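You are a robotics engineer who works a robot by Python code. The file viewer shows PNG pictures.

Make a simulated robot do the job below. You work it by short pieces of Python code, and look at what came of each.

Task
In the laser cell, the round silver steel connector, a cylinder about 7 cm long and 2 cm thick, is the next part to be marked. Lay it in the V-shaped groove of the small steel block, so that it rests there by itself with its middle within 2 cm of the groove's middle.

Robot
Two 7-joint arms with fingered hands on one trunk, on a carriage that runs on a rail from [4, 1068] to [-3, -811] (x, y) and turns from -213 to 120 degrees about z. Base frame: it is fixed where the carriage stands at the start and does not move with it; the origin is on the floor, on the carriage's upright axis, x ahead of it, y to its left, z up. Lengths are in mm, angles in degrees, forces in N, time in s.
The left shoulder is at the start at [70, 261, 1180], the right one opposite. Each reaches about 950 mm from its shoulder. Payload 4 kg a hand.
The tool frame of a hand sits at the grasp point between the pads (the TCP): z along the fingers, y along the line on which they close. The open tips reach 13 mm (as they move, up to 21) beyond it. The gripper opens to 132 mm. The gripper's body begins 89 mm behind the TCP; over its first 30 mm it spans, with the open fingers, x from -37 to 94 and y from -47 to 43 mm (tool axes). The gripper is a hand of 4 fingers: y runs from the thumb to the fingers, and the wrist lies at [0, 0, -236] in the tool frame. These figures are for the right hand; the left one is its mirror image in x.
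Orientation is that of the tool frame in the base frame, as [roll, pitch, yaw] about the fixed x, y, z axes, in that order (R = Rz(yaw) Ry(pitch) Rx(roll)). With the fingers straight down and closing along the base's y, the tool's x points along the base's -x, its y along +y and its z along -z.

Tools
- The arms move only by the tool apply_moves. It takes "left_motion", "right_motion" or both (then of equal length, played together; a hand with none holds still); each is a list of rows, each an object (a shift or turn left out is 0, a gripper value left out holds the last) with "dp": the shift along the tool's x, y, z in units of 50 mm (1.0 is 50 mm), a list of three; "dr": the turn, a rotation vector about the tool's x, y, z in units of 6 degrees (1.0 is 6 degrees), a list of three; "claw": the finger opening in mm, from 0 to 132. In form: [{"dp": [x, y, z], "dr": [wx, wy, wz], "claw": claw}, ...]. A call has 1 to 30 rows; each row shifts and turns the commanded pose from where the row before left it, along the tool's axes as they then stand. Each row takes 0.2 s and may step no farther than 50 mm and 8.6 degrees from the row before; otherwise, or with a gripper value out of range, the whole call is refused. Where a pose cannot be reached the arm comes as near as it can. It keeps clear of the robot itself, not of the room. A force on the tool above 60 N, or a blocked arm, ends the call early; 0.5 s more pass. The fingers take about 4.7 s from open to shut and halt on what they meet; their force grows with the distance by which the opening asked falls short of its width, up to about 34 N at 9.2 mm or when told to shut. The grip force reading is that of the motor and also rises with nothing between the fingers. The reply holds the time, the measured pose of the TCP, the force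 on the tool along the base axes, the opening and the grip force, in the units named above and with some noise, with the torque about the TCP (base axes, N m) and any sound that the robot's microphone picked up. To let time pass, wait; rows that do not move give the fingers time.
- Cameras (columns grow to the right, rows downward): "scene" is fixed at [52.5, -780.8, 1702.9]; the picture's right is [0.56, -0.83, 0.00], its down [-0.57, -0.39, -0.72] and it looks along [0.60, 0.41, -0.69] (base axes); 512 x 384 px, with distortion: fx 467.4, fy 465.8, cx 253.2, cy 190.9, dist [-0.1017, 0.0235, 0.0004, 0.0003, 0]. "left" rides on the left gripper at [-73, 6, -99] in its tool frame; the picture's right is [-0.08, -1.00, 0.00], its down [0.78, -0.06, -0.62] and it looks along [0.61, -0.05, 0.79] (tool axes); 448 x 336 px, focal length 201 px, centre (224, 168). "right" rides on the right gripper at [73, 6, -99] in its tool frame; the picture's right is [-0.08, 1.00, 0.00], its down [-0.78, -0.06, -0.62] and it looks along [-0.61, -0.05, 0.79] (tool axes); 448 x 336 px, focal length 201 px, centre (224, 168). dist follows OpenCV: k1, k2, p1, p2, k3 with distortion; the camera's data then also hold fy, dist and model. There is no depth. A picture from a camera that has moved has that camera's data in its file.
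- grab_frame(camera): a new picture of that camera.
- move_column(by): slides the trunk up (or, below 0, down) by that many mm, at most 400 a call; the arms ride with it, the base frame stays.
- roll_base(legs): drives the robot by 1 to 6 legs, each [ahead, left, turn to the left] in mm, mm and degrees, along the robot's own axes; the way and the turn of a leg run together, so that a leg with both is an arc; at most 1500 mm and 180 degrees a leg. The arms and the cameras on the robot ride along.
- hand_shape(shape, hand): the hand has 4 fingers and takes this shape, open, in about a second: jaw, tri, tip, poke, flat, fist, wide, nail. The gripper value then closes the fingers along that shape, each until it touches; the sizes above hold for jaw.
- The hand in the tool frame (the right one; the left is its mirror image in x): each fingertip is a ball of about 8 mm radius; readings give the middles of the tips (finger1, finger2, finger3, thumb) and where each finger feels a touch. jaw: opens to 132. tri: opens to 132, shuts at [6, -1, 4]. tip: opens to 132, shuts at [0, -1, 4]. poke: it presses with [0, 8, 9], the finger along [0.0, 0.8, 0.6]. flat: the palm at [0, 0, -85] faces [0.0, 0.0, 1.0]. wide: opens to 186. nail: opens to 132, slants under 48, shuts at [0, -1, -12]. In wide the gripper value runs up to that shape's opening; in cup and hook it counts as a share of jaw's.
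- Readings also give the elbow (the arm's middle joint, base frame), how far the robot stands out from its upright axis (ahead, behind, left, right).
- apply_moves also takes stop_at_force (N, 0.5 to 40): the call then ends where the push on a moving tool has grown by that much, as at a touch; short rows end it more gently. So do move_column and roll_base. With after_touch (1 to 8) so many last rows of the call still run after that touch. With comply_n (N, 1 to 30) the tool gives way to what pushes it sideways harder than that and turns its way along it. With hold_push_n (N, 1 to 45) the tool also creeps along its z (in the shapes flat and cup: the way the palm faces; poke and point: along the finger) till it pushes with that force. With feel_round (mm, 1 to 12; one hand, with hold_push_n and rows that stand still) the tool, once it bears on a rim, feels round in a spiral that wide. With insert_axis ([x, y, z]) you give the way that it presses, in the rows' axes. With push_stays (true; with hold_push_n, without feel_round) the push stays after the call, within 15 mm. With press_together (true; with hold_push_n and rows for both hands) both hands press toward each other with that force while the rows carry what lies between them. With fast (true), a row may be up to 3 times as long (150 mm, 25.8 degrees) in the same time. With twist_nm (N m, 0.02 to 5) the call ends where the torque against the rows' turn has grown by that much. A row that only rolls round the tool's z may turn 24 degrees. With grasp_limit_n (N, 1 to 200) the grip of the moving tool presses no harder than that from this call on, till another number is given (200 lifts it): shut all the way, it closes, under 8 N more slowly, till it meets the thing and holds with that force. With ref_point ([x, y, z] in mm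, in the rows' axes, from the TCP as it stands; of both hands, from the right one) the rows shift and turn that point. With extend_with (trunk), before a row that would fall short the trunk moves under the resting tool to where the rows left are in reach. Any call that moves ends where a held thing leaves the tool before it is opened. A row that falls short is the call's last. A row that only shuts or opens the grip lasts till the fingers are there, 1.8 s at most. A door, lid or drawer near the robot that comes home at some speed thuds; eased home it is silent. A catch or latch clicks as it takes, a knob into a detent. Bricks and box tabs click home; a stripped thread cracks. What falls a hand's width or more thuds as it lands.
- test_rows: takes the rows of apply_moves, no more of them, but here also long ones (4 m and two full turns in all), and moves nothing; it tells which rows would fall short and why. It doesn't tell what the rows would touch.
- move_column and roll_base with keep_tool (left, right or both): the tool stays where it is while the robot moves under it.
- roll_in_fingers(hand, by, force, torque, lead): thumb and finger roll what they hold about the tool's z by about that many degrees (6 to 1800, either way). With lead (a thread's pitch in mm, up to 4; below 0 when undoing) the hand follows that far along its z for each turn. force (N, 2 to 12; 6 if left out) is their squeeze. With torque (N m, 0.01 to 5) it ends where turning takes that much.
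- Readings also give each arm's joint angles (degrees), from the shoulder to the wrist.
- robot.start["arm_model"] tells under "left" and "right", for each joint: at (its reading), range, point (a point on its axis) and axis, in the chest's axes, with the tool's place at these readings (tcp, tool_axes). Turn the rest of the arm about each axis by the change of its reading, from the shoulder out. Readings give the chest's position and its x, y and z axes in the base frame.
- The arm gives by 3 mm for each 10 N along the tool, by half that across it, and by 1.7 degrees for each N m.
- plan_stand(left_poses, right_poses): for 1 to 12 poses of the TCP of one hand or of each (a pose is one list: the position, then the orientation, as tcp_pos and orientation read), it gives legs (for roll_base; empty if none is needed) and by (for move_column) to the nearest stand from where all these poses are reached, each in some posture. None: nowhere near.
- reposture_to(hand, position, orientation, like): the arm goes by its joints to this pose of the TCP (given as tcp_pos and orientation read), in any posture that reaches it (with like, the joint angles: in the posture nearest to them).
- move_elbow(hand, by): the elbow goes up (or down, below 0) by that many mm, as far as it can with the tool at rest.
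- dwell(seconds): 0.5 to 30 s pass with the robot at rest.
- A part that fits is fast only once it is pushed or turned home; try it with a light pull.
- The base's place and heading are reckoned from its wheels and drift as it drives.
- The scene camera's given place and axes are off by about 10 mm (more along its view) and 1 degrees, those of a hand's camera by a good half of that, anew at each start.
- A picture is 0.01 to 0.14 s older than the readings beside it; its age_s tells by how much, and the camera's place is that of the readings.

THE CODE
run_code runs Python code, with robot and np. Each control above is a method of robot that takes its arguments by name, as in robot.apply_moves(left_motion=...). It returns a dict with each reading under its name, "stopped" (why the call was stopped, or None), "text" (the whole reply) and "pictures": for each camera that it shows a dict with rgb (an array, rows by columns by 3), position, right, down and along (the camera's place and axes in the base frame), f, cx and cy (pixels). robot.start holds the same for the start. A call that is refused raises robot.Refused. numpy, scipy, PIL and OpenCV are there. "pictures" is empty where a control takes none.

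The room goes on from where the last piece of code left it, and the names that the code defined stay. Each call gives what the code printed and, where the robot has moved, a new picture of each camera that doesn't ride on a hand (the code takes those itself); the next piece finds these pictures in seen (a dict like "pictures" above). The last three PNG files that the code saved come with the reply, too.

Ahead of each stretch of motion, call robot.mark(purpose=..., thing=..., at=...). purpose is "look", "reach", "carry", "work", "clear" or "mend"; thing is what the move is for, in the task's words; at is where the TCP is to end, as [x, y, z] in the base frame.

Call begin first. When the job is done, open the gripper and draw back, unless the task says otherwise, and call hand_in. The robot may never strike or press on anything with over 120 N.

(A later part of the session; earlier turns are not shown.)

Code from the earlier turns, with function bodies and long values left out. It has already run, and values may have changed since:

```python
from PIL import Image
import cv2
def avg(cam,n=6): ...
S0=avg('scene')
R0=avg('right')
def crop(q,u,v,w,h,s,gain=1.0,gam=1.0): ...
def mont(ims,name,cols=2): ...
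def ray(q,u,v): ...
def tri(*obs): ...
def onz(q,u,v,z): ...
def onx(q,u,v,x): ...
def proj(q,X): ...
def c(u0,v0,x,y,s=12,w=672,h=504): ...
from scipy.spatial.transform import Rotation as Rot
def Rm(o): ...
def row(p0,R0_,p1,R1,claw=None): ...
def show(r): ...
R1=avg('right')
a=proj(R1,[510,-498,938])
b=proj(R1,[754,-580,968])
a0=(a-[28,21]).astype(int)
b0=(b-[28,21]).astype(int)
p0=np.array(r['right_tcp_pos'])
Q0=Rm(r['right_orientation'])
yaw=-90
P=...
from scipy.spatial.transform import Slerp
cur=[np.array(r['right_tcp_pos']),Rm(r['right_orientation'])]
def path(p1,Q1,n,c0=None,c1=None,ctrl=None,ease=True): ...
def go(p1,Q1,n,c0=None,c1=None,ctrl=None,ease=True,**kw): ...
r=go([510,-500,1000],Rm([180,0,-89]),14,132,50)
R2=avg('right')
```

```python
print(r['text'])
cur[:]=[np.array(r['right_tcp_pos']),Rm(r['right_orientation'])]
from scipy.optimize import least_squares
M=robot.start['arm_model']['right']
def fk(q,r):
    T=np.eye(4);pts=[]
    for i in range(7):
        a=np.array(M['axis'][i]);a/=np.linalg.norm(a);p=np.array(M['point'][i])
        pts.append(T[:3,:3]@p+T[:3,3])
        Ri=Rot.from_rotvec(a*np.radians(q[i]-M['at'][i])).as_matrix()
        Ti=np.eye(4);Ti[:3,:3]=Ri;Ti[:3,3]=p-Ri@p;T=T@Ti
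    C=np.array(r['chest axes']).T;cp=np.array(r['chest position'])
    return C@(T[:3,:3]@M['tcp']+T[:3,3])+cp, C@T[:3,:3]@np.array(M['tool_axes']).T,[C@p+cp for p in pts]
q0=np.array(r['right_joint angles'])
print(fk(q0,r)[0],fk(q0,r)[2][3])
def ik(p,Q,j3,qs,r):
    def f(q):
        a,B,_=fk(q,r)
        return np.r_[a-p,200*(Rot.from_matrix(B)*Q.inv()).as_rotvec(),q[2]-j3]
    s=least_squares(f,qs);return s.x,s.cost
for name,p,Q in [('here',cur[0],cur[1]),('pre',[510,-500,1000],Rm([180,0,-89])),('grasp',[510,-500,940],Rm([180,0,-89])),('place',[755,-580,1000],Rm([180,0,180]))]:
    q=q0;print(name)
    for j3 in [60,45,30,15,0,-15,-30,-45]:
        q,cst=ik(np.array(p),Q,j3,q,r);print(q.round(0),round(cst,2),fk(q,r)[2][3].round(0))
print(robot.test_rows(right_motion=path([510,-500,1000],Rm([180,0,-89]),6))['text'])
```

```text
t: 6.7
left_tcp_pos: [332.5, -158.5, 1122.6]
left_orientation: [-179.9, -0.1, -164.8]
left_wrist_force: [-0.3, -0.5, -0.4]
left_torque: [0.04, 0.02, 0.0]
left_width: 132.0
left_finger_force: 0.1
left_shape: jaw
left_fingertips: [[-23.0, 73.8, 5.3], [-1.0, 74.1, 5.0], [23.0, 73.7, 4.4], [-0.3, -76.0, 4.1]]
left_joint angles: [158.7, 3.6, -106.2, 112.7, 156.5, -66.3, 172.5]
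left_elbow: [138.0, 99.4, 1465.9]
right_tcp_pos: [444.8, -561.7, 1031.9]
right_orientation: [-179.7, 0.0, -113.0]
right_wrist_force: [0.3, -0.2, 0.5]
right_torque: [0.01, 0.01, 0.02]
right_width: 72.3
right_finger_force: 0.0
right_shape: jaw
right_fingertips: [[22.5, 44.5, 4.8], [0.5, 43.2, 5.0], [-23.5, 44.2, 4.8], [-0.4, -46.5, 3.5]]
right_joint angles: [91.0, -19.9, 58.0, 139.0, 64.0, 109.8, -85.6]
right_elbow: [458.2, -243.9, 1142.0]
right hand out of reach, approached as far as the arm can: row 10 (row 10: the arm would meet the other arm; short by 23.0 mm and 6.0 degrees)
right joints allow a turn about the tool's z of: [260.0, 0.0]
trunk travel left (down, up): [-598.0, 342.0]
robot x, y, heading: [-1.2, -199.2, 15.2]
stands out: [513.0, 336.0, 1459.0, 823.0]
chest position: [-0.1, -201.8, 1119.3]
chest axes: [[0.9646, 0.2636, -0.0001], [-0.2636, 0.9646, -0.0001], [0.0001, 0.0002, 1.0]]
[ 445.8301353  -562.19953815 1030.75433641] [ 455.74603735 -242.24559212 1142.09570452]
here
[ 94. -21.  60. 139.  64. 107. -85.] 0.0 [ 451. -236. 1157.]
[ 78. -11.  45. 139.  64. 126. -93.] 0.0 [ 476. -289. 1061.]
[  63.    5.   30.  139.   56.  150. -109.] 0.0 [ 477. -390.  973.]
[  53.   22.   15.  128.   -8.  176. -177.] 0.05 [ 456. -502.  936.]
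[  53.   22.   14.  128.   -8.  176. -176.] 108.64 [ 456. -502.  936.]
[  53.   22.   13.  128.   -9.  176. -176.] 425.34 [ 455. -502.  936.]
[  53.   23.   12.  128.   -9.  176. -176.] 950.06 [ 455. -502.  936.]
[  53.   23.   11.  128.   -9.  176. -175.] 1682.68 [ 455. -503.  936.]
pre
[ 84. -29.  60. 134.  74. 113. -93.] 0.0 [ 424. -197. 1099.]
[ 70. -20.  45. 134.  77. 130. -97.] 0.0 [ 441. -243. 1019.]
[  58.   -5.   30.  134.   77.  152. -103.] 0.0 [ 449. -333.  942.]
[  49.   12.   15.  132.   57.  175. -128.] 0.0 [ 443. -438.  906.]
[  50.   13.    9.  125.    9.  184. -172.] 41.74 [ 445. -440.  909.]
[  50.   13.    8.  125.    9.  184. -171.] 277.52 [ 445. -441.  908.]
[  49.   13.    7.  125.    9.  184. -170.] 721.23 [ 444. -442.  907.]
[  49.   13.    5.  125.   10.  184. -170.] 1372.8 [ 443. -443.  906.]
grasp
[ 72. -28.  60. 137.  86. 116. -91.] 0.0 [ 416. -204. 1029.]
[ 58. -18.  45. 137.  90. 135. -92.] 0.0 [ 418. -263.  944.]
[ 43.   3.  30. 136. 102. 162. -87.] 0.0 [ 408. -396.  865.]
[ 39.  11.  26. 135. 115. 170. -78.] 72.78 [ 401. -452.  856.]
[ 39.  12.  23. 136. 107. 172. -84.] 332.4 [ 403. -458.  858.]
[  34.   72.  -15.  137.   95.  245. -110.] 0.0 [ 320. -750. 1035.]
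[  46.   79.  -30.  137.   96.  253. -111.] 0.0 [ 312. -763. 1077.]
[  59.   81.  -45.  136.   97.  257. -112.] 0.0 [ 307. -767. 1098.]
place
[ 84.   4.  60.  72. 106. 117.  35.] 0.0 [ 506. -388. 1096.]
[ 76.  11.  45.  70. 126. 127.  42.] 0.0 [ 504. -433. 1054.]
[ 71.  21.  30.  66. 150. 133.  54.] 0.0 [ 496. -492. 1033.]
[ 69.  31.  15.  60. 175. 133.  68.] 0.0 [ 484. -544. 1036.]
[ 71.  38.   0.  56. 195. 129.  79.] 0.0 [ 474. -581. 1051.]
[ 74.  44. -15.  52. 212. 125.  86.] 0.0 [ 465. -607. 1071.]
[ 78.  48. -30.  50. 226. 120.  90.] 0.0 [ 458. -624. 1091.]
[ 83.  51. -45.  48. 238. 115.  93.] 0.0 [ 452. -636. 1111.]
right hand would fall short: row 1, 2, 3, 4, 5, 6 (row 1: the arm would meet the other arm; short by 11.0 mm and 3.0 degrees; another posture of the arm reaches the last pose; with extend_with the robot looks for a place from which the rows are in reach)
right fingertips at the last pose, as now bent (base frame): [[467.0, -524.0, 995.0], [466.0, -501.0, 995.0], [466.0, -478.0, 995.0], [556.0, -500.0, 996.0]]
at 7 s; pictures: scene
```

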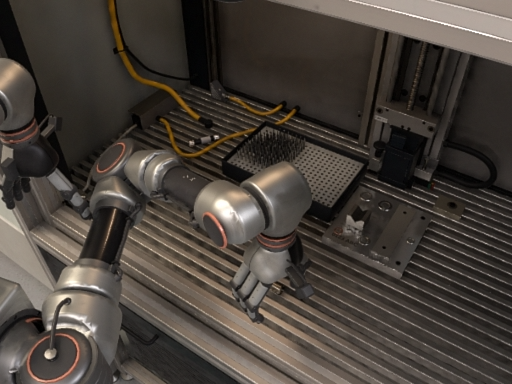

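```python
def ik1(p,Q,j1,qs,r):
    def f(q):
        a,B,_=fk(q,r)
        return np.r_[a-p,200*(Rot.from_matrix(B)*Q.inv()).as_rotvec(),q[0]-j1]
    s=least_squares(f,qs);return s.x,s.cost
for name,p,Q in [('here',cur[0],cur[1]),('pre',[510,-500,1000],Rm([180,0,-89])),('grasp',[510,-500,940],Rm([180,0,-89])),('place',[755,-580,1000],Rm([180,0,180]))]:
    q=q0;print(name)
    for j1 in range(95,171,10):
        q,cst=ik1(np.array(p),Q,j1,q,r);print(q.round(0),round(cst,2),fk(q,r)[2][3].round(0))
mont([crop(R2,165,135,64,64,12,1.5)],'a.png',1)
```

```text
here
[ 95. -22.  61. 139.  63. 106. -84.] 0.0 [ 448. -234. 1165.]
[105. -25.  71. 139.  62.  96. -80.] 0.0 [ 426. -222. 1220.]
[115. -26.  80. 139.  60.  87. -76.] 0.0 [ 402. -220. 1271.]
[125. -26.  89. 139.  57.  78. -71.] 0.0 [ 375. -229. 1320.]
[135. -24.  98. 138.  52.  69. -66.] 0.0 [ 346. -247. 1365.]
[145. -21. 106. 137.  47.  61. -59.] 0.0 [ 314. -277. 1408.]
[155. -16. 115. 136.  38.  53. -49.] 0.0 [ 278. -321. 1446.]
[165.  -7. 122. 134.  23.  46. -35.] 0.0 [ 239. -384. 1475.]
pre
[ 95. -32.  72. 134.  72. 102. -90.] 0.0 [ 408. -181. 1158.]
[105. -34.  82. 133.  70.  93. -87.] 0.0 [ 393. -178. 1208.]
[115. -33.  92. 133.  67.  84. -84.] 0.0 [ 377. -184. 1257.]
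[125. -32. 103. 133.  63.  76. -80.] 0.0 [ 359. -199. 1305.]
[135. -28. 113. 133.  58.  66. -76.] 0.0 [ 339. -226. 1353.]
[145. -22. 123. 132.  51.  57. -68.] 0.0 [ 317. -270. 1401.]
[155. -11. 133. 130.  37.  47. -55.] 0.0 [ 292. -340. 1446.]
[165.   6. 144. 124.   6.  40. -27.] 0.0 [ 267. -459. 1469.]
grasp
[ 95. -34.  83. 136.  80.  93. -89.] 0.0 [ 402. -174. 1151.]
[105. -34.  94. 136.  78.  84. -87.] 0.0 [ 394. -177. 1202.]
[115. -32. 104. 136.  75.  75. -85.] 0.0 [ 384. -189. 1253.]
[125. -29. 114. 136.  71.  65. -83.] 0.0 [ 372. -212. 1305.]
[135. -23. 123. 136.  65.  55. -78.] 0.0 [ 358. -251. 1357.]
[145. -13. 133. 135.  55.  42. -70.] 0.0 [ 340. -313. 1408.]
[155.   2. 142. 131.  28.  31. -46.] 0.0 [ 318. -418. 1446.]
[165.  33. 161. 118. -38.  41.  15.] 0.0 [ 296. -609. 1409.]
place
[ 95.  -1.  77.  73.  89. 104.  33.] 0.0 [ 501. -361. 1159.]
[105.  -1.  93.  72.  75.  92.  34.] 0.0 [ 490. -361. 1214.]
[115.   1. 108.  71.  60.  82.  39.] 0.0 [ 476. -383. 1267.]
[125.   9. 127.  68.  40.  72.  49.] 0.0 [ 456. -432. 1313.]
[134.  31. 165.  57. -10.  70.  76.] 0.47 [ 428. -560. 1318.]
[135.  31. 166.  59. -11.  69.  77.] 54.17 [ 424. -563. 1321.]
[136.  31. 166.  60. -12.  68.  77.] 197.3 [ 420. -566. 1325.]
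[137.  32. 166.  61. -13.  67.  78.] 430.42 [ 416. -569. 1328.]
at 7 s; pictures: a.png
```

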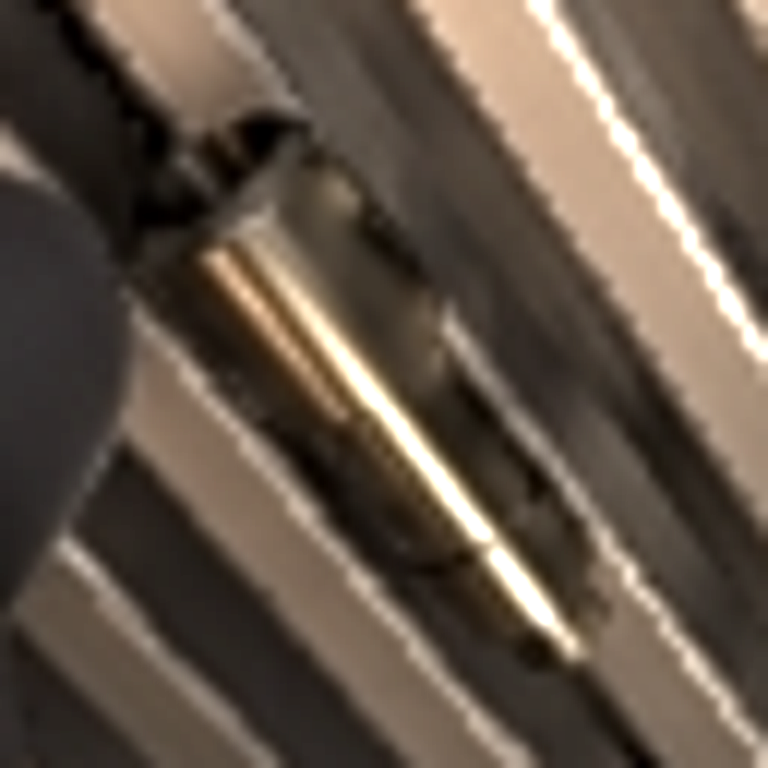

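```python
Qg=Rm([180,0,-89])
qp,_=ik1(np.array([510,-502,1005]),Qg,152,np.array([150,-17,128,131,45,52,-62.]),r);print(qp.round(1))
def segd(a,b,c_,d):
    t=np.linspace(0,1,30)[:,None];A=a+t*(b-a);B=c_+t*(d-c_)
    return np.linalg.norm(A[:,None]-B[None],axis=2).min().round(0)
LW=np.array([332.5,-158.5,1358.6]);LT=np.array([352,-232,1120.]);LP=np.array([340,-185,1230.])
for t in np.linspace(0,1,11):
    a,B,pts=fk(q0+t*(qp-q0),r)
    print(a.round(0),B[:,2].round(2),pts[3].round(0),segd(pts[1],pts[3],LW,LW-[0,0,130]),segd(pts[1],pts[3],LT,LP))
def sim(q,poses):
    q=np.array(q,float)
    for p,Q in poses:
        for it in range(200):
            def e(q):
                a,B,_=fk(q,r);return np.r_[a-p,200*(Rot.from_matrix(B)*Q.inv()).as_rotvec()]
            e0=e(q);n=np.linalg.norm(e0)
            if n<.1:break
            J=np.array([(e(q+0.01*np.eye(7)[i])-e0)/.01 for i in range(7)]).T
            q-=np.linalg.pinv(J)@e0*min(1,8/n)
        print(q.round(0),fk(q,r)[2][3].round(0))
sim([129.1,-3.6,61.7,134.3,42.2,81.3,-47.1],[tuple(cur)])
sim(qp,[(np.array([510,-502,942]),Qg),(np.array([540,-510,1010]),Qg),(np.array([755,-580,1020]),Rm([180,0,180])),(np.array([755,-580,985]),Rm([180,0,180]))])
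def c2(u0,v0,x,y,s=12): return (u0+x/s-.5,v0+y/s-.5)
print('thin',tri((R0,*c(230,198,487,738)),(R1,*c(270,187,550,280)),(R2,*c2(165,135,578,645))))
print('thick',tri((R0,*c(230,198,163,742)),(R1,*c(270,187,150,232)),(R2,*c2(165,135,215,178))))
```

```text
[152.  -15.3 128.8 130.2  41.5  50.6 -60.4]
[ 446. -562. 1031.] [ 0. -0. -1.] [ 456. -242. 1142.] 163.0 65.0
[ 436. -572. 1023.] [-0.04  0.04 -1.  ] [ 454. -247. 1177.] 151.0 78.0
[ 428. -577. 1013.] [-0.08  0.07 -0.99] [ 450. -253. 1211.] 144.0 90.0
[ 424. -579. 1004.] [-0.12  0.1  -0.99] [ 441. -259. 1245.] 142.0 103.0
[ 424. -576.  996.] [-0.15  0.12 -0.98] [ 430. -266. 1277.] 142.0 115.0
[ 427. -571.  989.] [-0.17  0.12 -0.98] [ 415. -273. 1308.] 140.0 127.0
[ 435. -563.  984.] [-0.18  0.11 -0.98] [ 397. -280. 1338.] 138.0 141.0
[ 448. -553.  982.] [-0.17  0.09 -0.98] [ 377. -288. 1365.] 137.0 158.0
[ 465. -539.  984.] [-0.13  0.07 -0.99] [ 353. -296. 1390.] 143.0 177.0
[ 486. -523.  992.] [-0.08  0.03 -1.  ] [ 327. -304. 1413.] 156.0 197.0
[ 510. -502. 1005.] [-0. -0. -1.] [ 299. -313. 1433.] 175.0 217.0
[124. -26.  88. 139.  57.  78. -71.] [ 377. -228. 1317.]
[148. -10. 135. 134.  49.  39. -65.] [ 333. -339. 1422.]
[149. -14. 128. 124.  41.  53. -59.] [ 318. -320. 1425.]
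[117.   2. 108.  69.  58.  84.  40.] [ 472. -387. 1277.]
[114.   1. 110.  72.  60.  80.  39.] [ 477. -382. 1263.]
thin (array([ 511.8, -462.7,  935.7]), [2.3, 2.0, 3.2])
thick (array([ 514.1, -531.4,  932.7]), [1.7, 1.8, 3.4])
at 7 s; pictures: none, as the robot has not moved
```

```python
robot.mark(purpose='reach',thing='steel connector',at=[512,-502,1005])
try:
    r=robot.reposture_to(hand='right',position=[512,-502,1005],orientation=[180,0,-89],like=qp.round(1).tolist());show(r)
    print(r['left_wrist_force'],r['left_tcp_pos'])
    cur[:]=[np.array([512,-502,1005.]),Qg]
    R3=avg('right')
    Image.fromarray(R3['rgb']).resize((1344,1008),Image.BICUBIC).save('r.png')
    a=proj(R3,[513,-497,934]);a3=(a-[45,50]).astype(int);print(a3)
    mont([crop(R3,*a3,90,100,10,1.5,.8)],'a.png',1)
except robot.Refused as e: print(e)
```

```text
stopped None t 9.2
  right_tcp_pos [512.9, -501.4, 1005.1]
  right_orientation [180.0, 0.2, -89.0]
  right_wrist_force [0.5, -0.3, 0.1]
  right_width 73.0
  right_finger_force 0.0
  right_fingertips [[23.0, 45.0, 4.6], [0.2, 45.0, 4.9], [-22.5, 44.8, 4.8], [-0.4, -46.5, 3.5]]
  right_joint angles [151.4, -15.2, 128.6, 129.6, 42.0, 51.1, -60.6]
  right_elbow [303.6, -309.9, 1433.0]
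  robot x, y, heading [-1.2, -199.2, 15.2]
  chest position [0.0, -202.1, 1119.1]
[]
[-0.4, 0.3, 0.5] [332.6, -158.8, 1122.4]
[177  70]
at 9 s; pictures: scene, r.png, a.png
```

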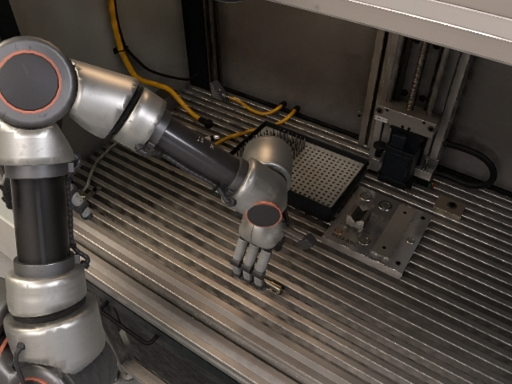

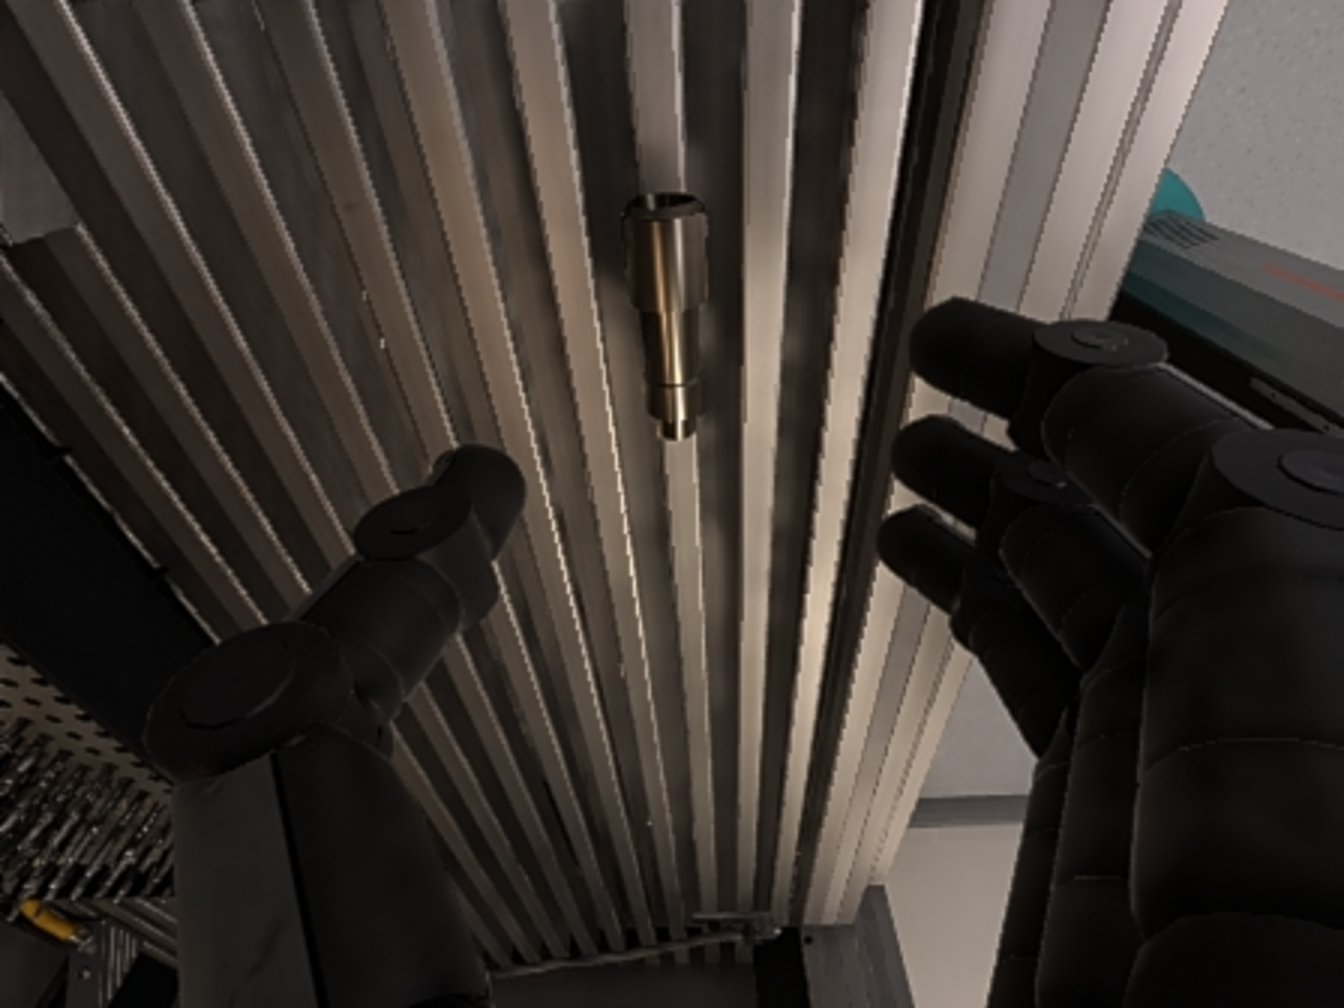

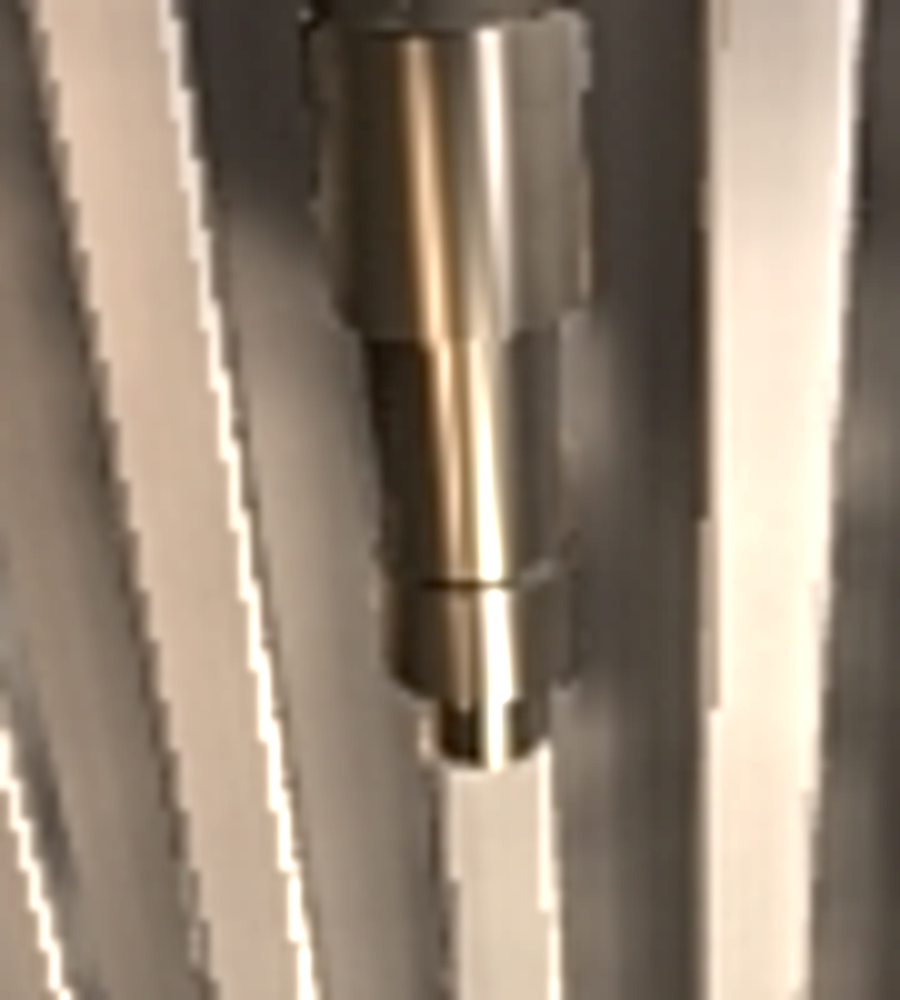

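```python
thick3=(664/3-.5,200/3-.5);thin3=c2(177,70,490,745,10)
print('thick',tri((R2,*c2(165,135,215,178)),(R3,*thick3)),tri((R1,*c(270,187,150,232)),(R3,*thick3)),tri((R0,*c(230,198,163,742)),(R3,*thick3)))
print('thin',tri((R2,*c2(165,135,578,645)),(R3,*thin3)),tri((R1,*c(270,187,550,280)),(R3,*thin3)),tri((R0,*c(230,198,487,738)),(R3,*thin3)))
print('ring top',tri((R2,*c2(165,135,470,555)),(R3,*c2(177,70,480,583,10))))
for z in (930,934,938):
    print(z,onz(R3,*thick3,z),onz(R3,*thin3,z),[ (onz(R3,*c2(177,70,a,v,10),z),onz(R3,*c2(177,70,b,v,10),z)) for a,b,v in [(318,592,150),(372,560,420),(388,577,620)]])
# fingertip overlay
im=np.array(crop(R3,0,0,448,336,3,2.0,.7))
Q=Rm(r['right_orientation']);p=np.array(r['right_tcp_pos'])
for t in r['right_fingertips']:
    X=p+Q.apply(t);u=(proj(R3,X)+.5)*3;rad=8*200.9/((X-R3['position'])@R3['along'])*3
    cv2.circle(im,tuple(int(k) for k in u),int(rad),(0,255,0),1)
Image.fromarray(im).save('r.png')
# rib edges -> vanishing direction
def nrm(q,a,b):
    n=np.cross(ray(q,a[0]/3-.5,a[1]/3-.5)[1],ray(q,b[0]/3-.5,b[1]/3-.5)[1]);return n/np.linalg.norm(n)
N=np.array([nrm(R3,(63,0),(400,520)),nrm(R3,(553,0),(636,550)),nrm(R3,(920,0),(822,680))])
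print(np.linalg.svd(N)[2][-1])
print(robot.test_rows(right_motion=path([513,-500,942],Qg,8,72,36))['text'])
```

```text
thick (array([ 510.2, -540.5,  939.3]), [2.5, 2.5]) (array([ 509.5, -538.3,  939.3]), [4.7, 4.7]) (array([ 512.2, -535.7,  933.5]), [5.9, 5.9])
thin (array([ 510.8, -470.6,  936.1]), [2.9, 2.9]) (array([ 510.5, -466.7,  934.6]), [5.4, 5.4]) (array([ 513.1, -466.1,  933.7]), [5.5, 5.5])
ring top (array([ 510.6, -492.2,  943.5]), [2.4, 2.4])
930 [ 511.5 -540.9  930. ] [ 511.8 -470.1  930. ] [(array([ 522.8, -527.8,  930. ]), array([ 500.3, -526.4,  930. ])), (array([ 520.5, -504.5,  930. ]), array([ 503.7, -503.5,  930. ])), (array([ 520.8, -484.6,  930. ]), array([ 502.8, -483.4,  930. ]))]
934 [ 511.4 -541.7  934. ] [ 511.7 -472.5  934. ] [(array([ 522.4, -528.9,  934. ]), array([ 500.4, -527.6,  934. ])), (array([ 520.2, -506.1,  934. ]), array([ 503.8, -505.1,  934. ])), (array([ 520.5, -486.7,  934. ]), array([ 502.9, -485.6,  934. ]))]
938 [ 511.3 -542.5  938. ] [ 511.6 -475.   938. ] [(array([ 522.1, -530. ,  938. ]), array([ 500.6, -528.7,  938. ])), (array([ 519.9, -507.8,  938. ]), array([ 503.9, -506.8,  938. ])), (array([ 520.2, -488.8,  938. ]), array([ 503. , -487.7,  938. ]))]
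[-0.02667379  0.99011464 -0.13770077]
every row is in reach
right fingertips at the last pose, as now bent (base frame): [[468.0, -524.0, 937.0], [468.0, -501.0, 937.0], [468.0, -478.0, 937.0], [559.0, -499.0, 938.0]]
at 9 s; pictures: scene, r.png
```

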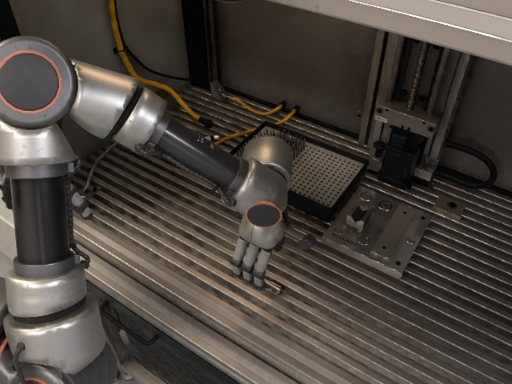

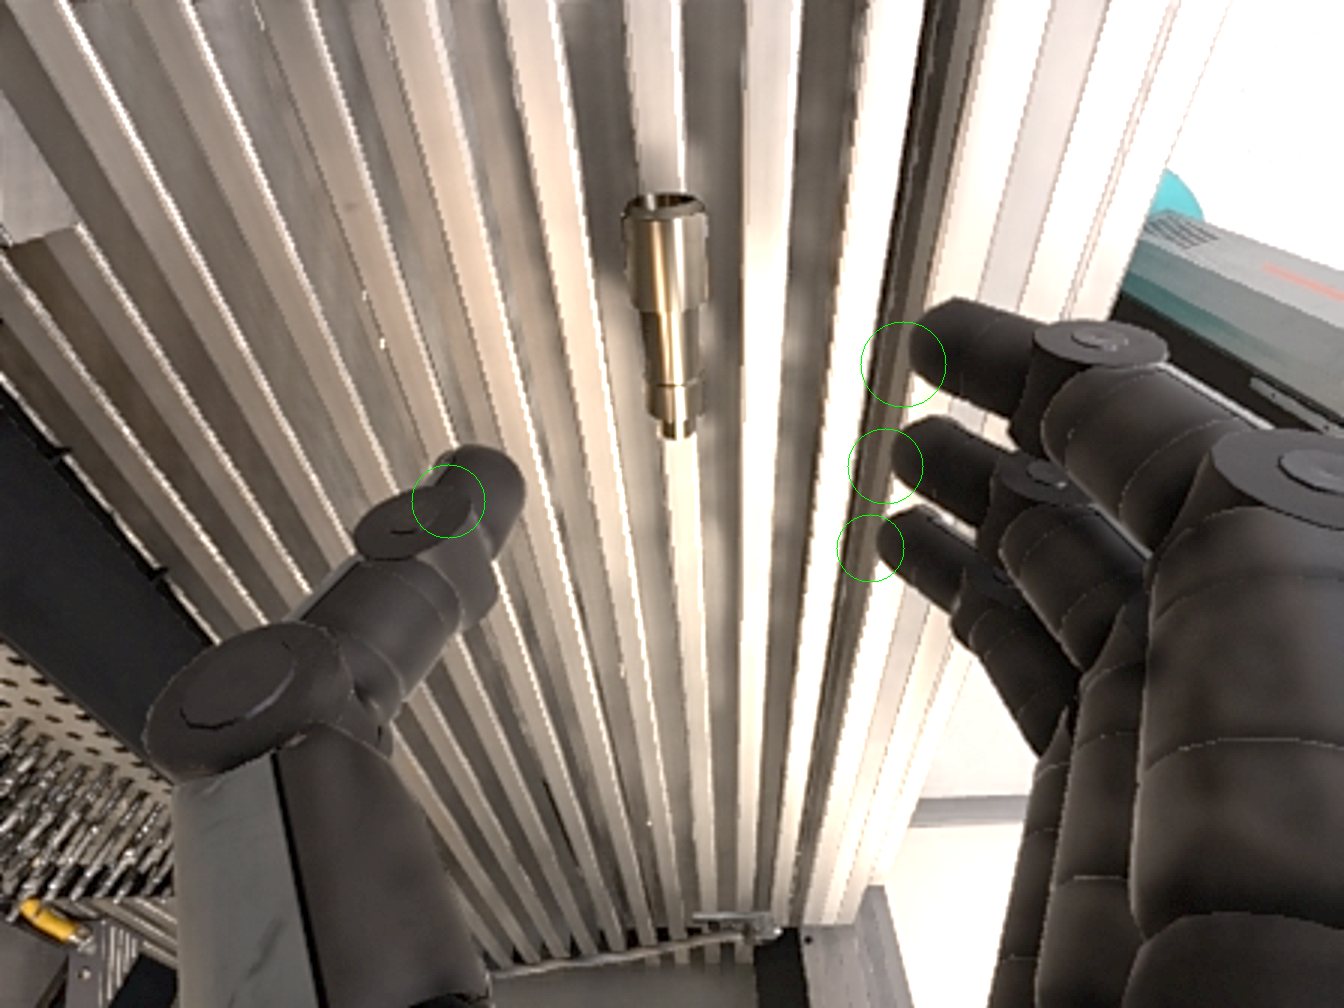

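```python
def p3(u,v): return (u/3-.5,v/3-.5)
tips3=np.array([[23,45,4.7],[0,45,4.9],[-23,45,4.8],[0,-46.5,3.7]]);tips0=np.array([[23,74,5],[0,74,5],[-23,74,5],[0,-75.5,4.]])
ft=list(zip(tips3,[p3(952,345),p3(929,455),p3(910,540),p3(488,483)]))+list(zip(tips0,[p3(1122,330),p3(1078,445),p3(1045,536),p3(347,494)]))
def axes(q): return np.array([q['right'],q['down'],q['along']]).T
Ac=Q.inv().as_matrix()@axes(R3);pc=Q.inv().apply(R3['position']-p);print(Ac.round(3),pc)
TC={'position':np.array([73,6,-99.]),'right':Ac[:,0],'down':Ac[:,1],'along':Ac[:,2],'f':200.9,'cx':224.,'cy':168.}
def fix(q,x):
    A=axes(q);B=A@Rot.from_rotvec(np.radians(x[3:6])).as_matrix();o=dict(q)
    o['position']=q['position']+A@x[:3];o['right'],o['down'],o['along']=B.T;return o
def lines(q):
    g=cv2.cvtColor(q['rgb'],cv2.COLOR_RGB2GRAY);L=cv2.createLineSegmentDetector().detect(g)[0].reshape(-1,4);out=[]
    for l in L:
        ln=np.hypot(*(l[:2]-l[2:]))
        if ln<50: continue
        n=np.cross(ray(q,*l[:2])[1],ray(q,*l[2:])[1]);n/=np.linalg.norm(n)
        if abs(n[1])<0.04: out.append(l.astype(float))
    return out
LN=[(q,lines(q)) for q in (R1,R2,R3)];print([len(l) for q,l in LN])
obs={'thick':[(S0,c(240,263,490,332)),(R0,c(230,198,163,742)),(R1,c(270,187,150,232)),(R2,c2(165,135,215,178)),(R3,thick3)],
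'thin':[(S0,c(240,263,148,150)),(R0,c(230,198,487,738)),(R1,c(270,187,550,280)),(R2,c2(165,135,578,645)),(R3,thin3)],
'vb':[(S0,c(325,200,1037,265)),(R0,c(202,245,1008,815)),(R1,c(204,254,1042,195))],
'fl':[(S0,c(325,200,937,177)),(R0,c(202,245,1087,850)),(R1,c(204,254,1140,256))],
'fr':[(S0,c(325,200,1143,262)),(R0,c(202,245,930,857)),(R1,c(204,254,947,248))],
'pl':[(S0,(966/3,712/3)),(R0,c(202,245,1172,622)),(R1,p3(775,757)),(R2,p3(243,597))]}
def calib():
    names=list(obs);X0=np.concatenate([tri(*[(q,*uv) for q,uv in obs[n]])[0] for n in names])
    def res(x):
        h,s=x[:6],x[6:12];e=[h[:3]/6,h[3:]/.6,s[:3]/10,s[3:]/1.]
        for X,uv in ft: e.append((proj(fix(TC,h),X)-uv)/2)
        for i,n in enumerate(names):
            for q,uv in obs[n]: e.append((proj(fix(q,s if 'dist' in q else h),x[13+3*i:16+3*i])-uv)/(0.7 if 'dist' in q else 1.1))
        d=np.array([np.sin(np.radians(x[12])),np.cos(np.radians(x[12])),0])
        for q,L in LN:
            f=fix(q,h)
            for l in L:
                n=np.cross(ray(f,*l[:2])[1],ray(f,*l[2:])[1]);e.append([n@d/np.linalg.norm(n)/0.012])
        return np.concatenate(e)
    s=least_squares(res,np.r_[np.zeros(13),X0],loss='soft_l1')
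    sd=np.sqrt(np.diag(np.linalg.inv(s.jac.T@s.jac)))
    print(s.x[:13].round(2),s.cost)
    for i,n in enumerate(names): print(n,s.x[13+3*i:16+3*i].round(1),sd[13+3*i:16+3*i].round(1))
    print(s.fun[12:80].round(1))
    return s.x[:6],s.x[6:12]
H,SS=calib()
F3=fix(R3,H)
for z in (932,936):
    print(z,onz(F3,*thick3,z),onz(F3,*thin3,z),[ (onz(F3,*c2(177,70,a,v,10),z),onz(F3,*c2(177,70,b,v,10),z)) for a,b,v in [(318,592,150),(335,590,300),(372,560,420),(388,577,560),(395,575,680)]])
```

```text
[[-0.078 -0.785 -0.614]
 [ 0.997 -0.063 -0.046]
 [-0.002 -0.616  0.788]] [ 73.45266648   6.78889516 -97.556992  ]
[51, 68, 61]
[-7.32  1.15  3.49 -0.04 -0.05  0.31  4.26 -0.42  0.3   0.11  0.27  0.33
  0.3 ] 19.200458915398862
thick [ 518.5 -538.4  933.6] [1.1 1.4 2.5]
thin [ 518.8 -469.5  933.1] [1.3 1.9 2.7]
vb [ 741.7 -588.2  960.5] [7.1 3.1 5. ]
fl [ 741.6 -567.   971. ] [6.9 3.3 4.8]
fr [ 741.9 -607.4  972.2] [7.4 3.1 5.1]
pl [ 674.7 -543.5  945.7] [6.1 2.8 4.9]
[ 0.3 -0.   0.2 -0.4  0.4 -0.2 -0.9  0.8 -0.1  0.1  0.  -0.5 -0.2 -1.1
  0.   0.4  0.8  0.4  0.1  0.8 -0.2  0.1 -0.1 -0.8  0.2  1.2 -0.2 -0.5
  0.1 -0.3 -1.3  0.1 -0.5 -1.2  0.5  0.7 -0.1  0.   0.2  0.  -0.3  0.
  0.1  0.2  0.5  0.3 -0.  -0.1  0.2  0.3  0.6  0.6  0.2 -0.2 -0.9 -0.4
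 -0.1  0.  -0.   0.3 -0.3 -0.9 -0.1 -0.  -0.1 -0.1 -0.   0. ]
932 [ 518.6 -539.   932. ] [ 519.3 -469.8  932. ] [(array([ 529.7, -526.3,  932. ]), array([ 507.7, -524.8,  932. ])), (array([ 529.6, -514.1,  932. ]), array([ 508.2, -512.7,  932. ])), (array([ 527.5, -503.5,  932. ]), array([ 511.2, -502.4,  932. ])), (array([ 527.4, -490.1,  932. ]), array([ 510.1, -488.9,  932. ])), (array([ 527.9, -477.6,  932. ]), array([ 510.7, -476.4,  932. ]))]
936 [ 518.5 -539.8  936. ] [ 519.2 -472.2  936. ] [(array([ 529.3, -527.4,  936. ]), array([ 507.9, -525.9,  936. ])), (array([ 529.3, -515.5,  936. ]), array([ 508.4, -514.1,  936. ])), (array([ 527.2, -505.1,  936. ]), array([ 511.3, -504. ,  936. ])), (array([ 527.1, -492. ,  936. ]), array([ 510.2, -490.9,  936. ])), (array([ 527.6, -479.9,  936. ]), array([ 510.8, -478.7,  936. ]))]
at 9 s; pictures: none, as the robot has not moved
```

```python
Qg=Rm([180,0,-90.4]);G=[518.2,-503.5,940.5]
t=robot.test_rows(right_motion=path(G,Qg,8,72,36,ctrl=[[518,-503.5,975]]))['text'];print(t)
if t.startswith('every'):
    robot.mark(purpose='reach',thing='steel connector',at=G)
    r=go(G,Qg,8,72,36,ctrl=[[518,-503.5,975]])
    R4=avg('right');F4=fix(R4,H)
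    im=np.array(crop(R4,0,0,448,336,3,1.5,.8))
    for X in [[518.5,-538.4,933.6],[518.8,-469.5,933.1]]:
        cv2.drawMarker(im,tuple(int(k) for k in (proj(F4,X)+.5)*3),(0,255,0),cv2.MARKER_CROSS,12,1)
    Image.fromarray(im).save('r.png')
```

```text
every row is in reach
right fingertips at the last pose, as now bent (base frame): [[473.0, -526.0, 935.0], [473.0, -503.0, 935.0], [473.0, -480.0, 935.0], [564.0, -504.0, 936.0]]
stopped None t 11.3
  right_tcp_pos [518.5, -503.7, 939.9]
  right_orientation [179.9, -0.1, -90.4]
  right_wrist_force [-0.1, 0.6, 0.6]
  right_width 35.4
  right_finger_force 0.1
  right_fingertips [[23.0, 26.0, 5.3], [0.0, 26.1, 4.6], [-22.5, 26.8, 5.3], [0.0, -24.2, 1.8]]
  right_joint angles [146.2, -9.9, 134.5, 132.3, 50.0, 40.1, -64.0]
  right_elbow [340.5, -336.6, 1416.4]
  robot x, y, heading [-1.2, -199.2, 15.2]
  chest position [-0.1, -201.9, 1119.1]
[("right joints allow a turn about the tool's z of", [40.0, -150.0])]
at 11 s; pictures: scene, r.png
```

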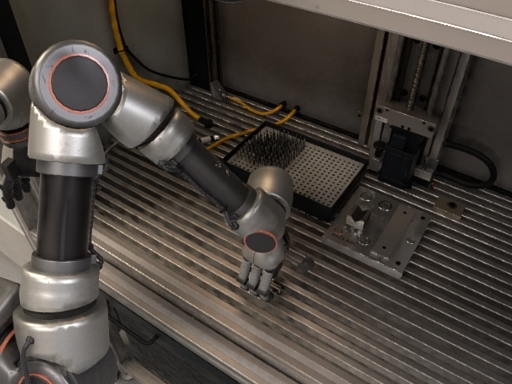

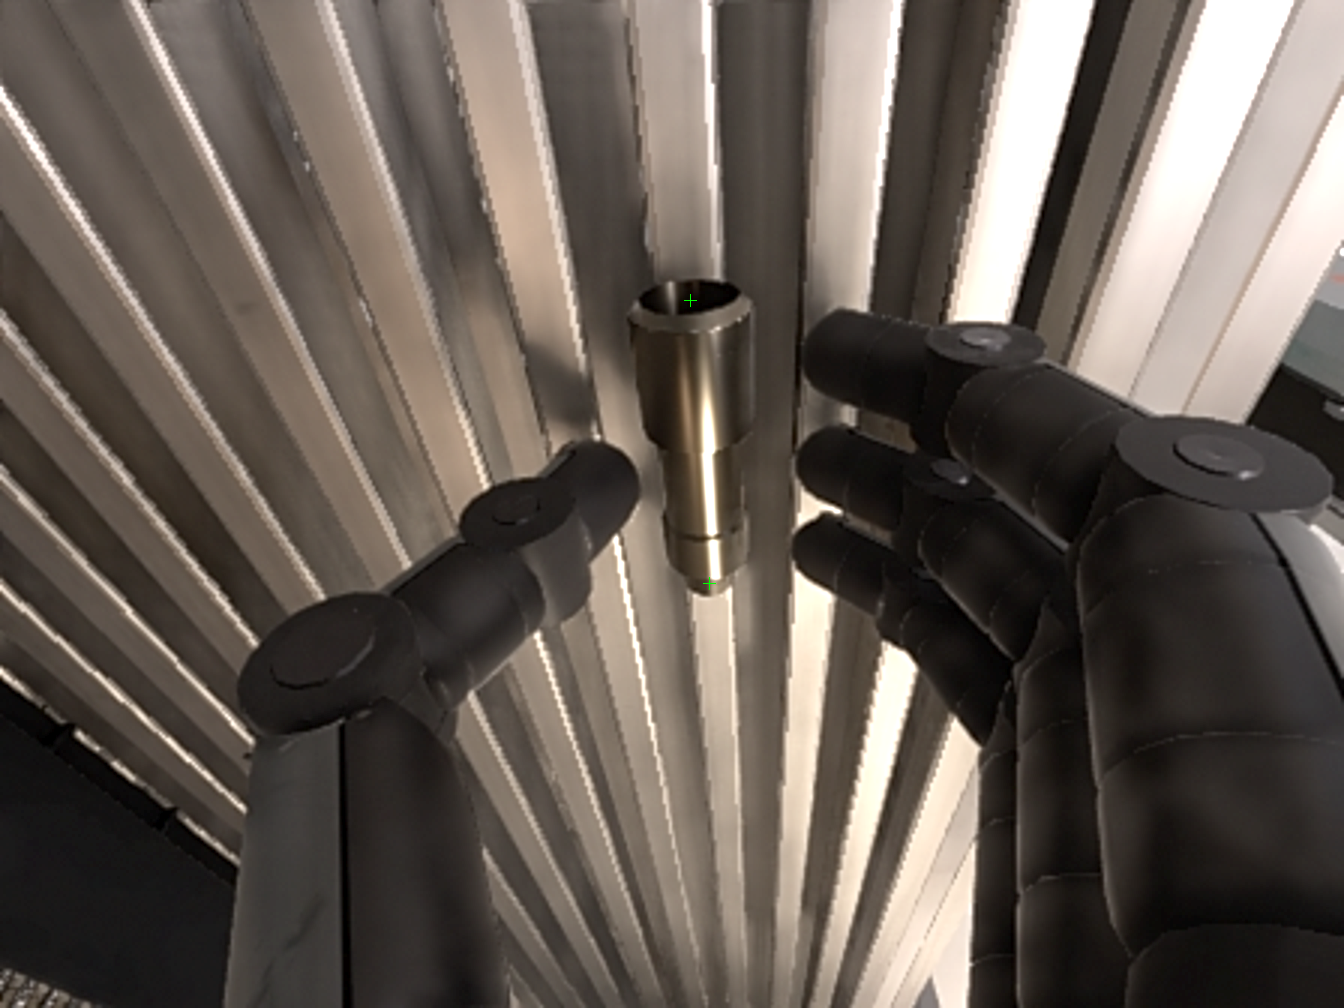

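```python
obs['thick'].append((R4,p3(690,298)));obs['thin'].append((R4,p3(709,583)))
H,SS=calib()
G=[519,-503.5,939]
robot.mark(purpose='reach',thing='steel connector',at=G)
rows=path(G,Qg,2,36,26)+[{'claw':0},{'claw':0}]
r=robot.apply_moves(right_motion=rows,grasp_limit_n=12);cur[0]=np.array(G,float);show(r)
R5=avg('right')
crop(R5,0,0,448,336,3,1.5,.8).save('r.png')
```

```text
[-7.28  1.16  3.49 -0.03 -0.06  0.33  4.38 -0.36  0.15  0.11  0.28  0.35
  0.32] 19.26714687962231
thick [ 518.5 -538.7  933.5] [0.8 1.  2.2]
thin [ 518.8 -469.6  933.1] [0.8 1.7 2. ]
vb [ 741.6 -588.5  960.4] [7.1 3.  5. ]
fl [ 741.5 -567.3  971. ] [7.  3.2 4.8]
fr [ 741.8 -607.6  972.2] [7.4 3.  5.1]
pl [ 674.6 -543.7  945.7] [6.1 2.7 4.9]
[ 0.3 -0.   0.2 -0.4  0.4 -0.2 -0.9  0.8 -0.1  0.1  0.  -0.5 -0.1 -1.1
  0.1  0.5  0.8  0.5  0.1  0.8 -0.3  0.1 -0.2 -1.   0.2  0.8  0.   0.2
 -0.2 -0.6  0.1 -0.3 -1.3  0.1 -0.5 -1.2  0.4  0.7  0.  -0.  -0.1  0.
  0.2  0.1 -0.3  0.   0.1  0.2  0.5  0.3 -0.  -0.1  0.2  0.3  0.6  0.6
  0.2 -0.2 -0.9 -0.4 -0.1  0.  -0.   0.3 -0.3 -1.  -0.1 -0. ]
stopped None t 13.5
  right_tcp_pos [519.9, -503.7, 939.1]
  right_orientation [179.9, -0.1, -90.4]
  right_wrist_force [0.4, -0.4, 0.4]
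  right_width 15.8
  right_finger_force 12.3
  right_fingertips [[22.8, 16.4, 5.2], [-0.1, 16.0, 5.6], [-23.0, 15.9, 5.3], [-0.4, -17.2, 2.9]]
  right_joint angles [146.1, -9.9, 134.6, 132.2, 50.2, 40.0, -64.0]
  right_elbow [340.5, -336.6, 1416.4]
  robot x, y, heading [-1.2, -199.2, 15.2]
  chest position [-0.3, -201.9, 1119.1]
[('left_mean force', [-0.13, 0.26, 0.18]), ('right_mean force', [0.06, 0.33, 0.45]), ('right_touch', [[22.8, 9.7, 6.9], [-0.2, 10.4, 7.1], [-22.9, 10.6, 6.9], [-0.3, -10.6, 5.9]]), ("right joints allow a turn about the tool's z of", [40.0, -140.0])]
at 14 s; pictures: scene, r.png
```

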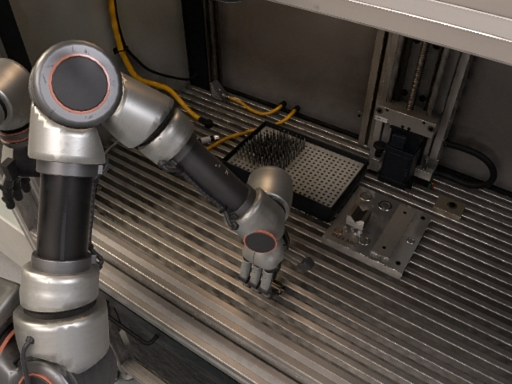

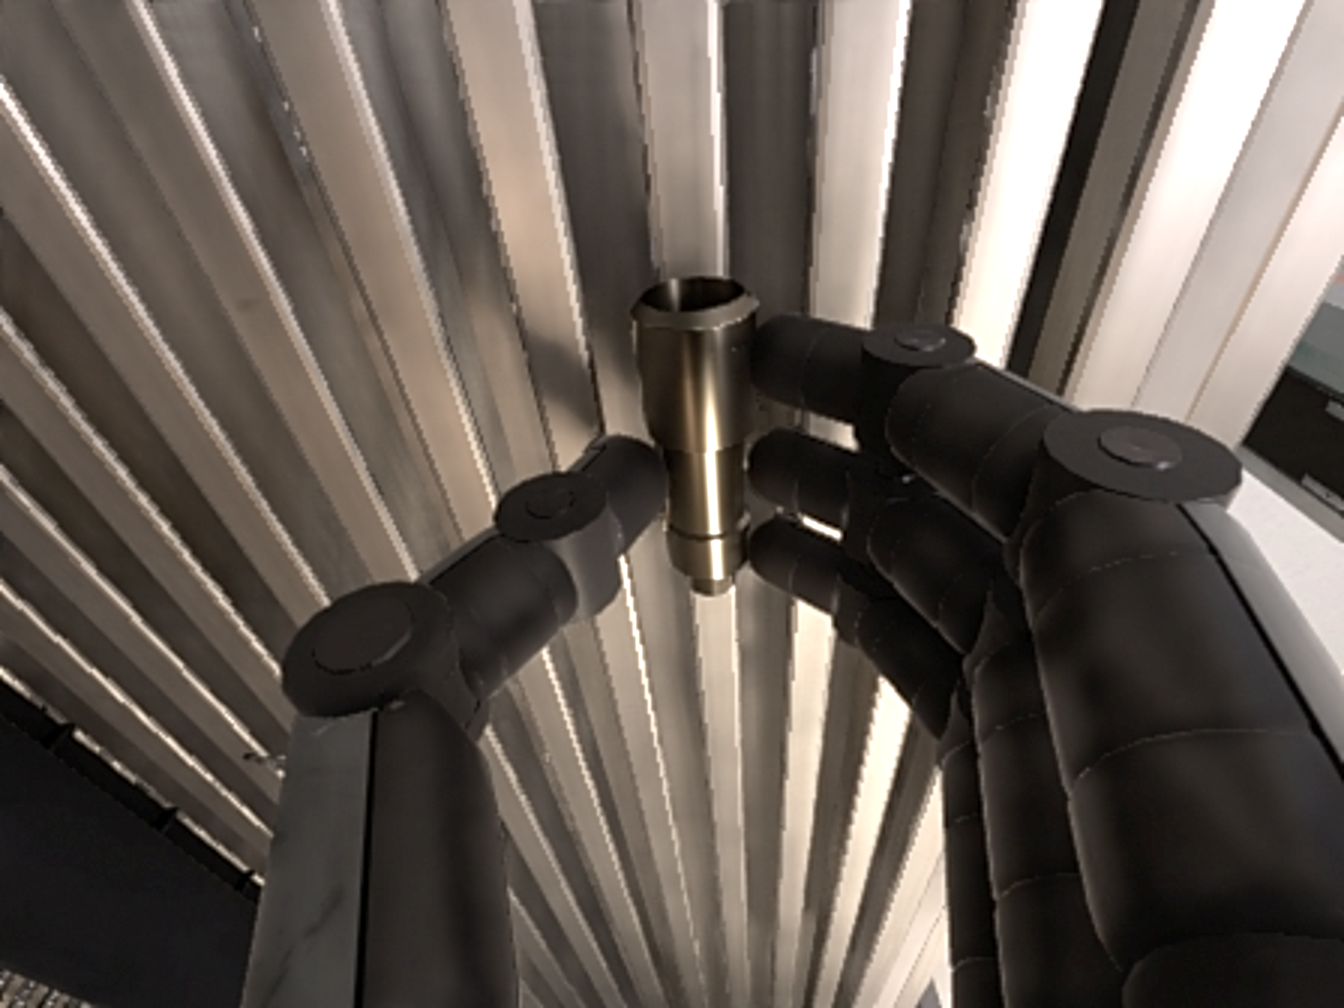

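```python
Qp=Rm([180,0,179.7]);W=[650,-587,1010];L1=[520,-504,957]
ra=path(L1,Qg,3);sv=list(cur);cur[:]=[np.array(L1,float),Qg]
rb=path(W,Qp,15,ctrl=[[525,-510,1005],[585,-580,1012]]);cur[:]=sv
t=robot.test_rows(right_motion=ra+rb)['text'];print(t)
if t.startswith('every'):
    robot.mark(purpose='carry',thing='steel connector',at=[760,-588,985])
    r=go(L1,Qg,3)
    if not r['stopped'] and len(r.get('right_touch',[]))>=3 and r['right_width']>14.5:
        r=go(W,Qp,15,ctrl=[[525,-510,1005],[585,-580,1012]])
    R6=avg('right');F6=fix(R6,H)
    crop(R6,0,0,448,336,3,1.5,.8).save('r.png')
    a6=(proj(F6,[755,-588,966])-[45,35]).astype(int);print(a6)
    crop(R6,*a6,90,70,12,1.6,.7).save('a.png')
```

```text
every row is in reach
right fingertips at the last pose, as now bent (base frame): [[627.0, -571.0, 1005.0], [650.0, -571.0, 1005.0], [673.0, -571.0, 1005.0], [650.0, -604.0, 1007.0]]
stopped None t 14.5
  right_tcp_pos [518.9, -504.9, 956.5]
  right_orientation [179.9, -0.1, -90.5]
  right_wrist_force [0.0, 0.5, -0.8]
  right_width 15.3
  right_finger_force 12.6
  right_fingertips [[22.8, 16.4, 5.2], [-0.1, 16.0, 5.6], [-23.0, 15.9, 5.3], [-0.4, -17.2, 2.9]]
  right_joint angles [147.2, -11.4, 132.7, 131.3, 47.9, 43.2, -62.6]
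  right_elbow [331.3, -329.3, 1418.7]
  robot x, y, heading [-1.2, -199.2, 15.2]
  chest position [-0.1, -202.0, 1119.1]
[('right_touch', [[23.8, 10.7, 7.0], [-0.3, 10.2, 7.0], [-23.2, 9.3, 6.9], [0.0, -9.8, 6.0]]), ("right joints allow a turn about the tool's z of", [30.0, -150.0])]
stopped None t 18.0
  right_tcp_pos [649.4, -587.3, 1010.5]
  right_orientation [179.8, -0.1, 179.7]
  right_wrist_force [-0.6, 0.0, -0.5]
  right_width 15.3
  right_finger_force 12.3
  right_fingertips [[22.8, 16.4, 5.2], [-0.1, 16.0, 5.6], [-23.0, 15.9, 5.3], [-0.4, -17.2, 2.9]]
  right_joint angles [124.0, -7.6, 108.6, 98.9, 57.4, 74.1, 24.7]
  right_elbow [433.5, -332.0, 1321.5]
  robot x, y, heading [-1.2, -199.2, 15.2]
  chest position [-1.4, -201.4, 1120.5]
[('right_touch', [[23.2, 9.9, 7.5], [-0.1, 10.1, 7.2], [-23.2, 9.7, 7.0], [0.2, -11.5, 5.9]]), ("right joints allow a turn about the tool's z of", [150.0, -240.0])]
[193 180]
at 18 s; pictures: scene, r.png, a.png
```

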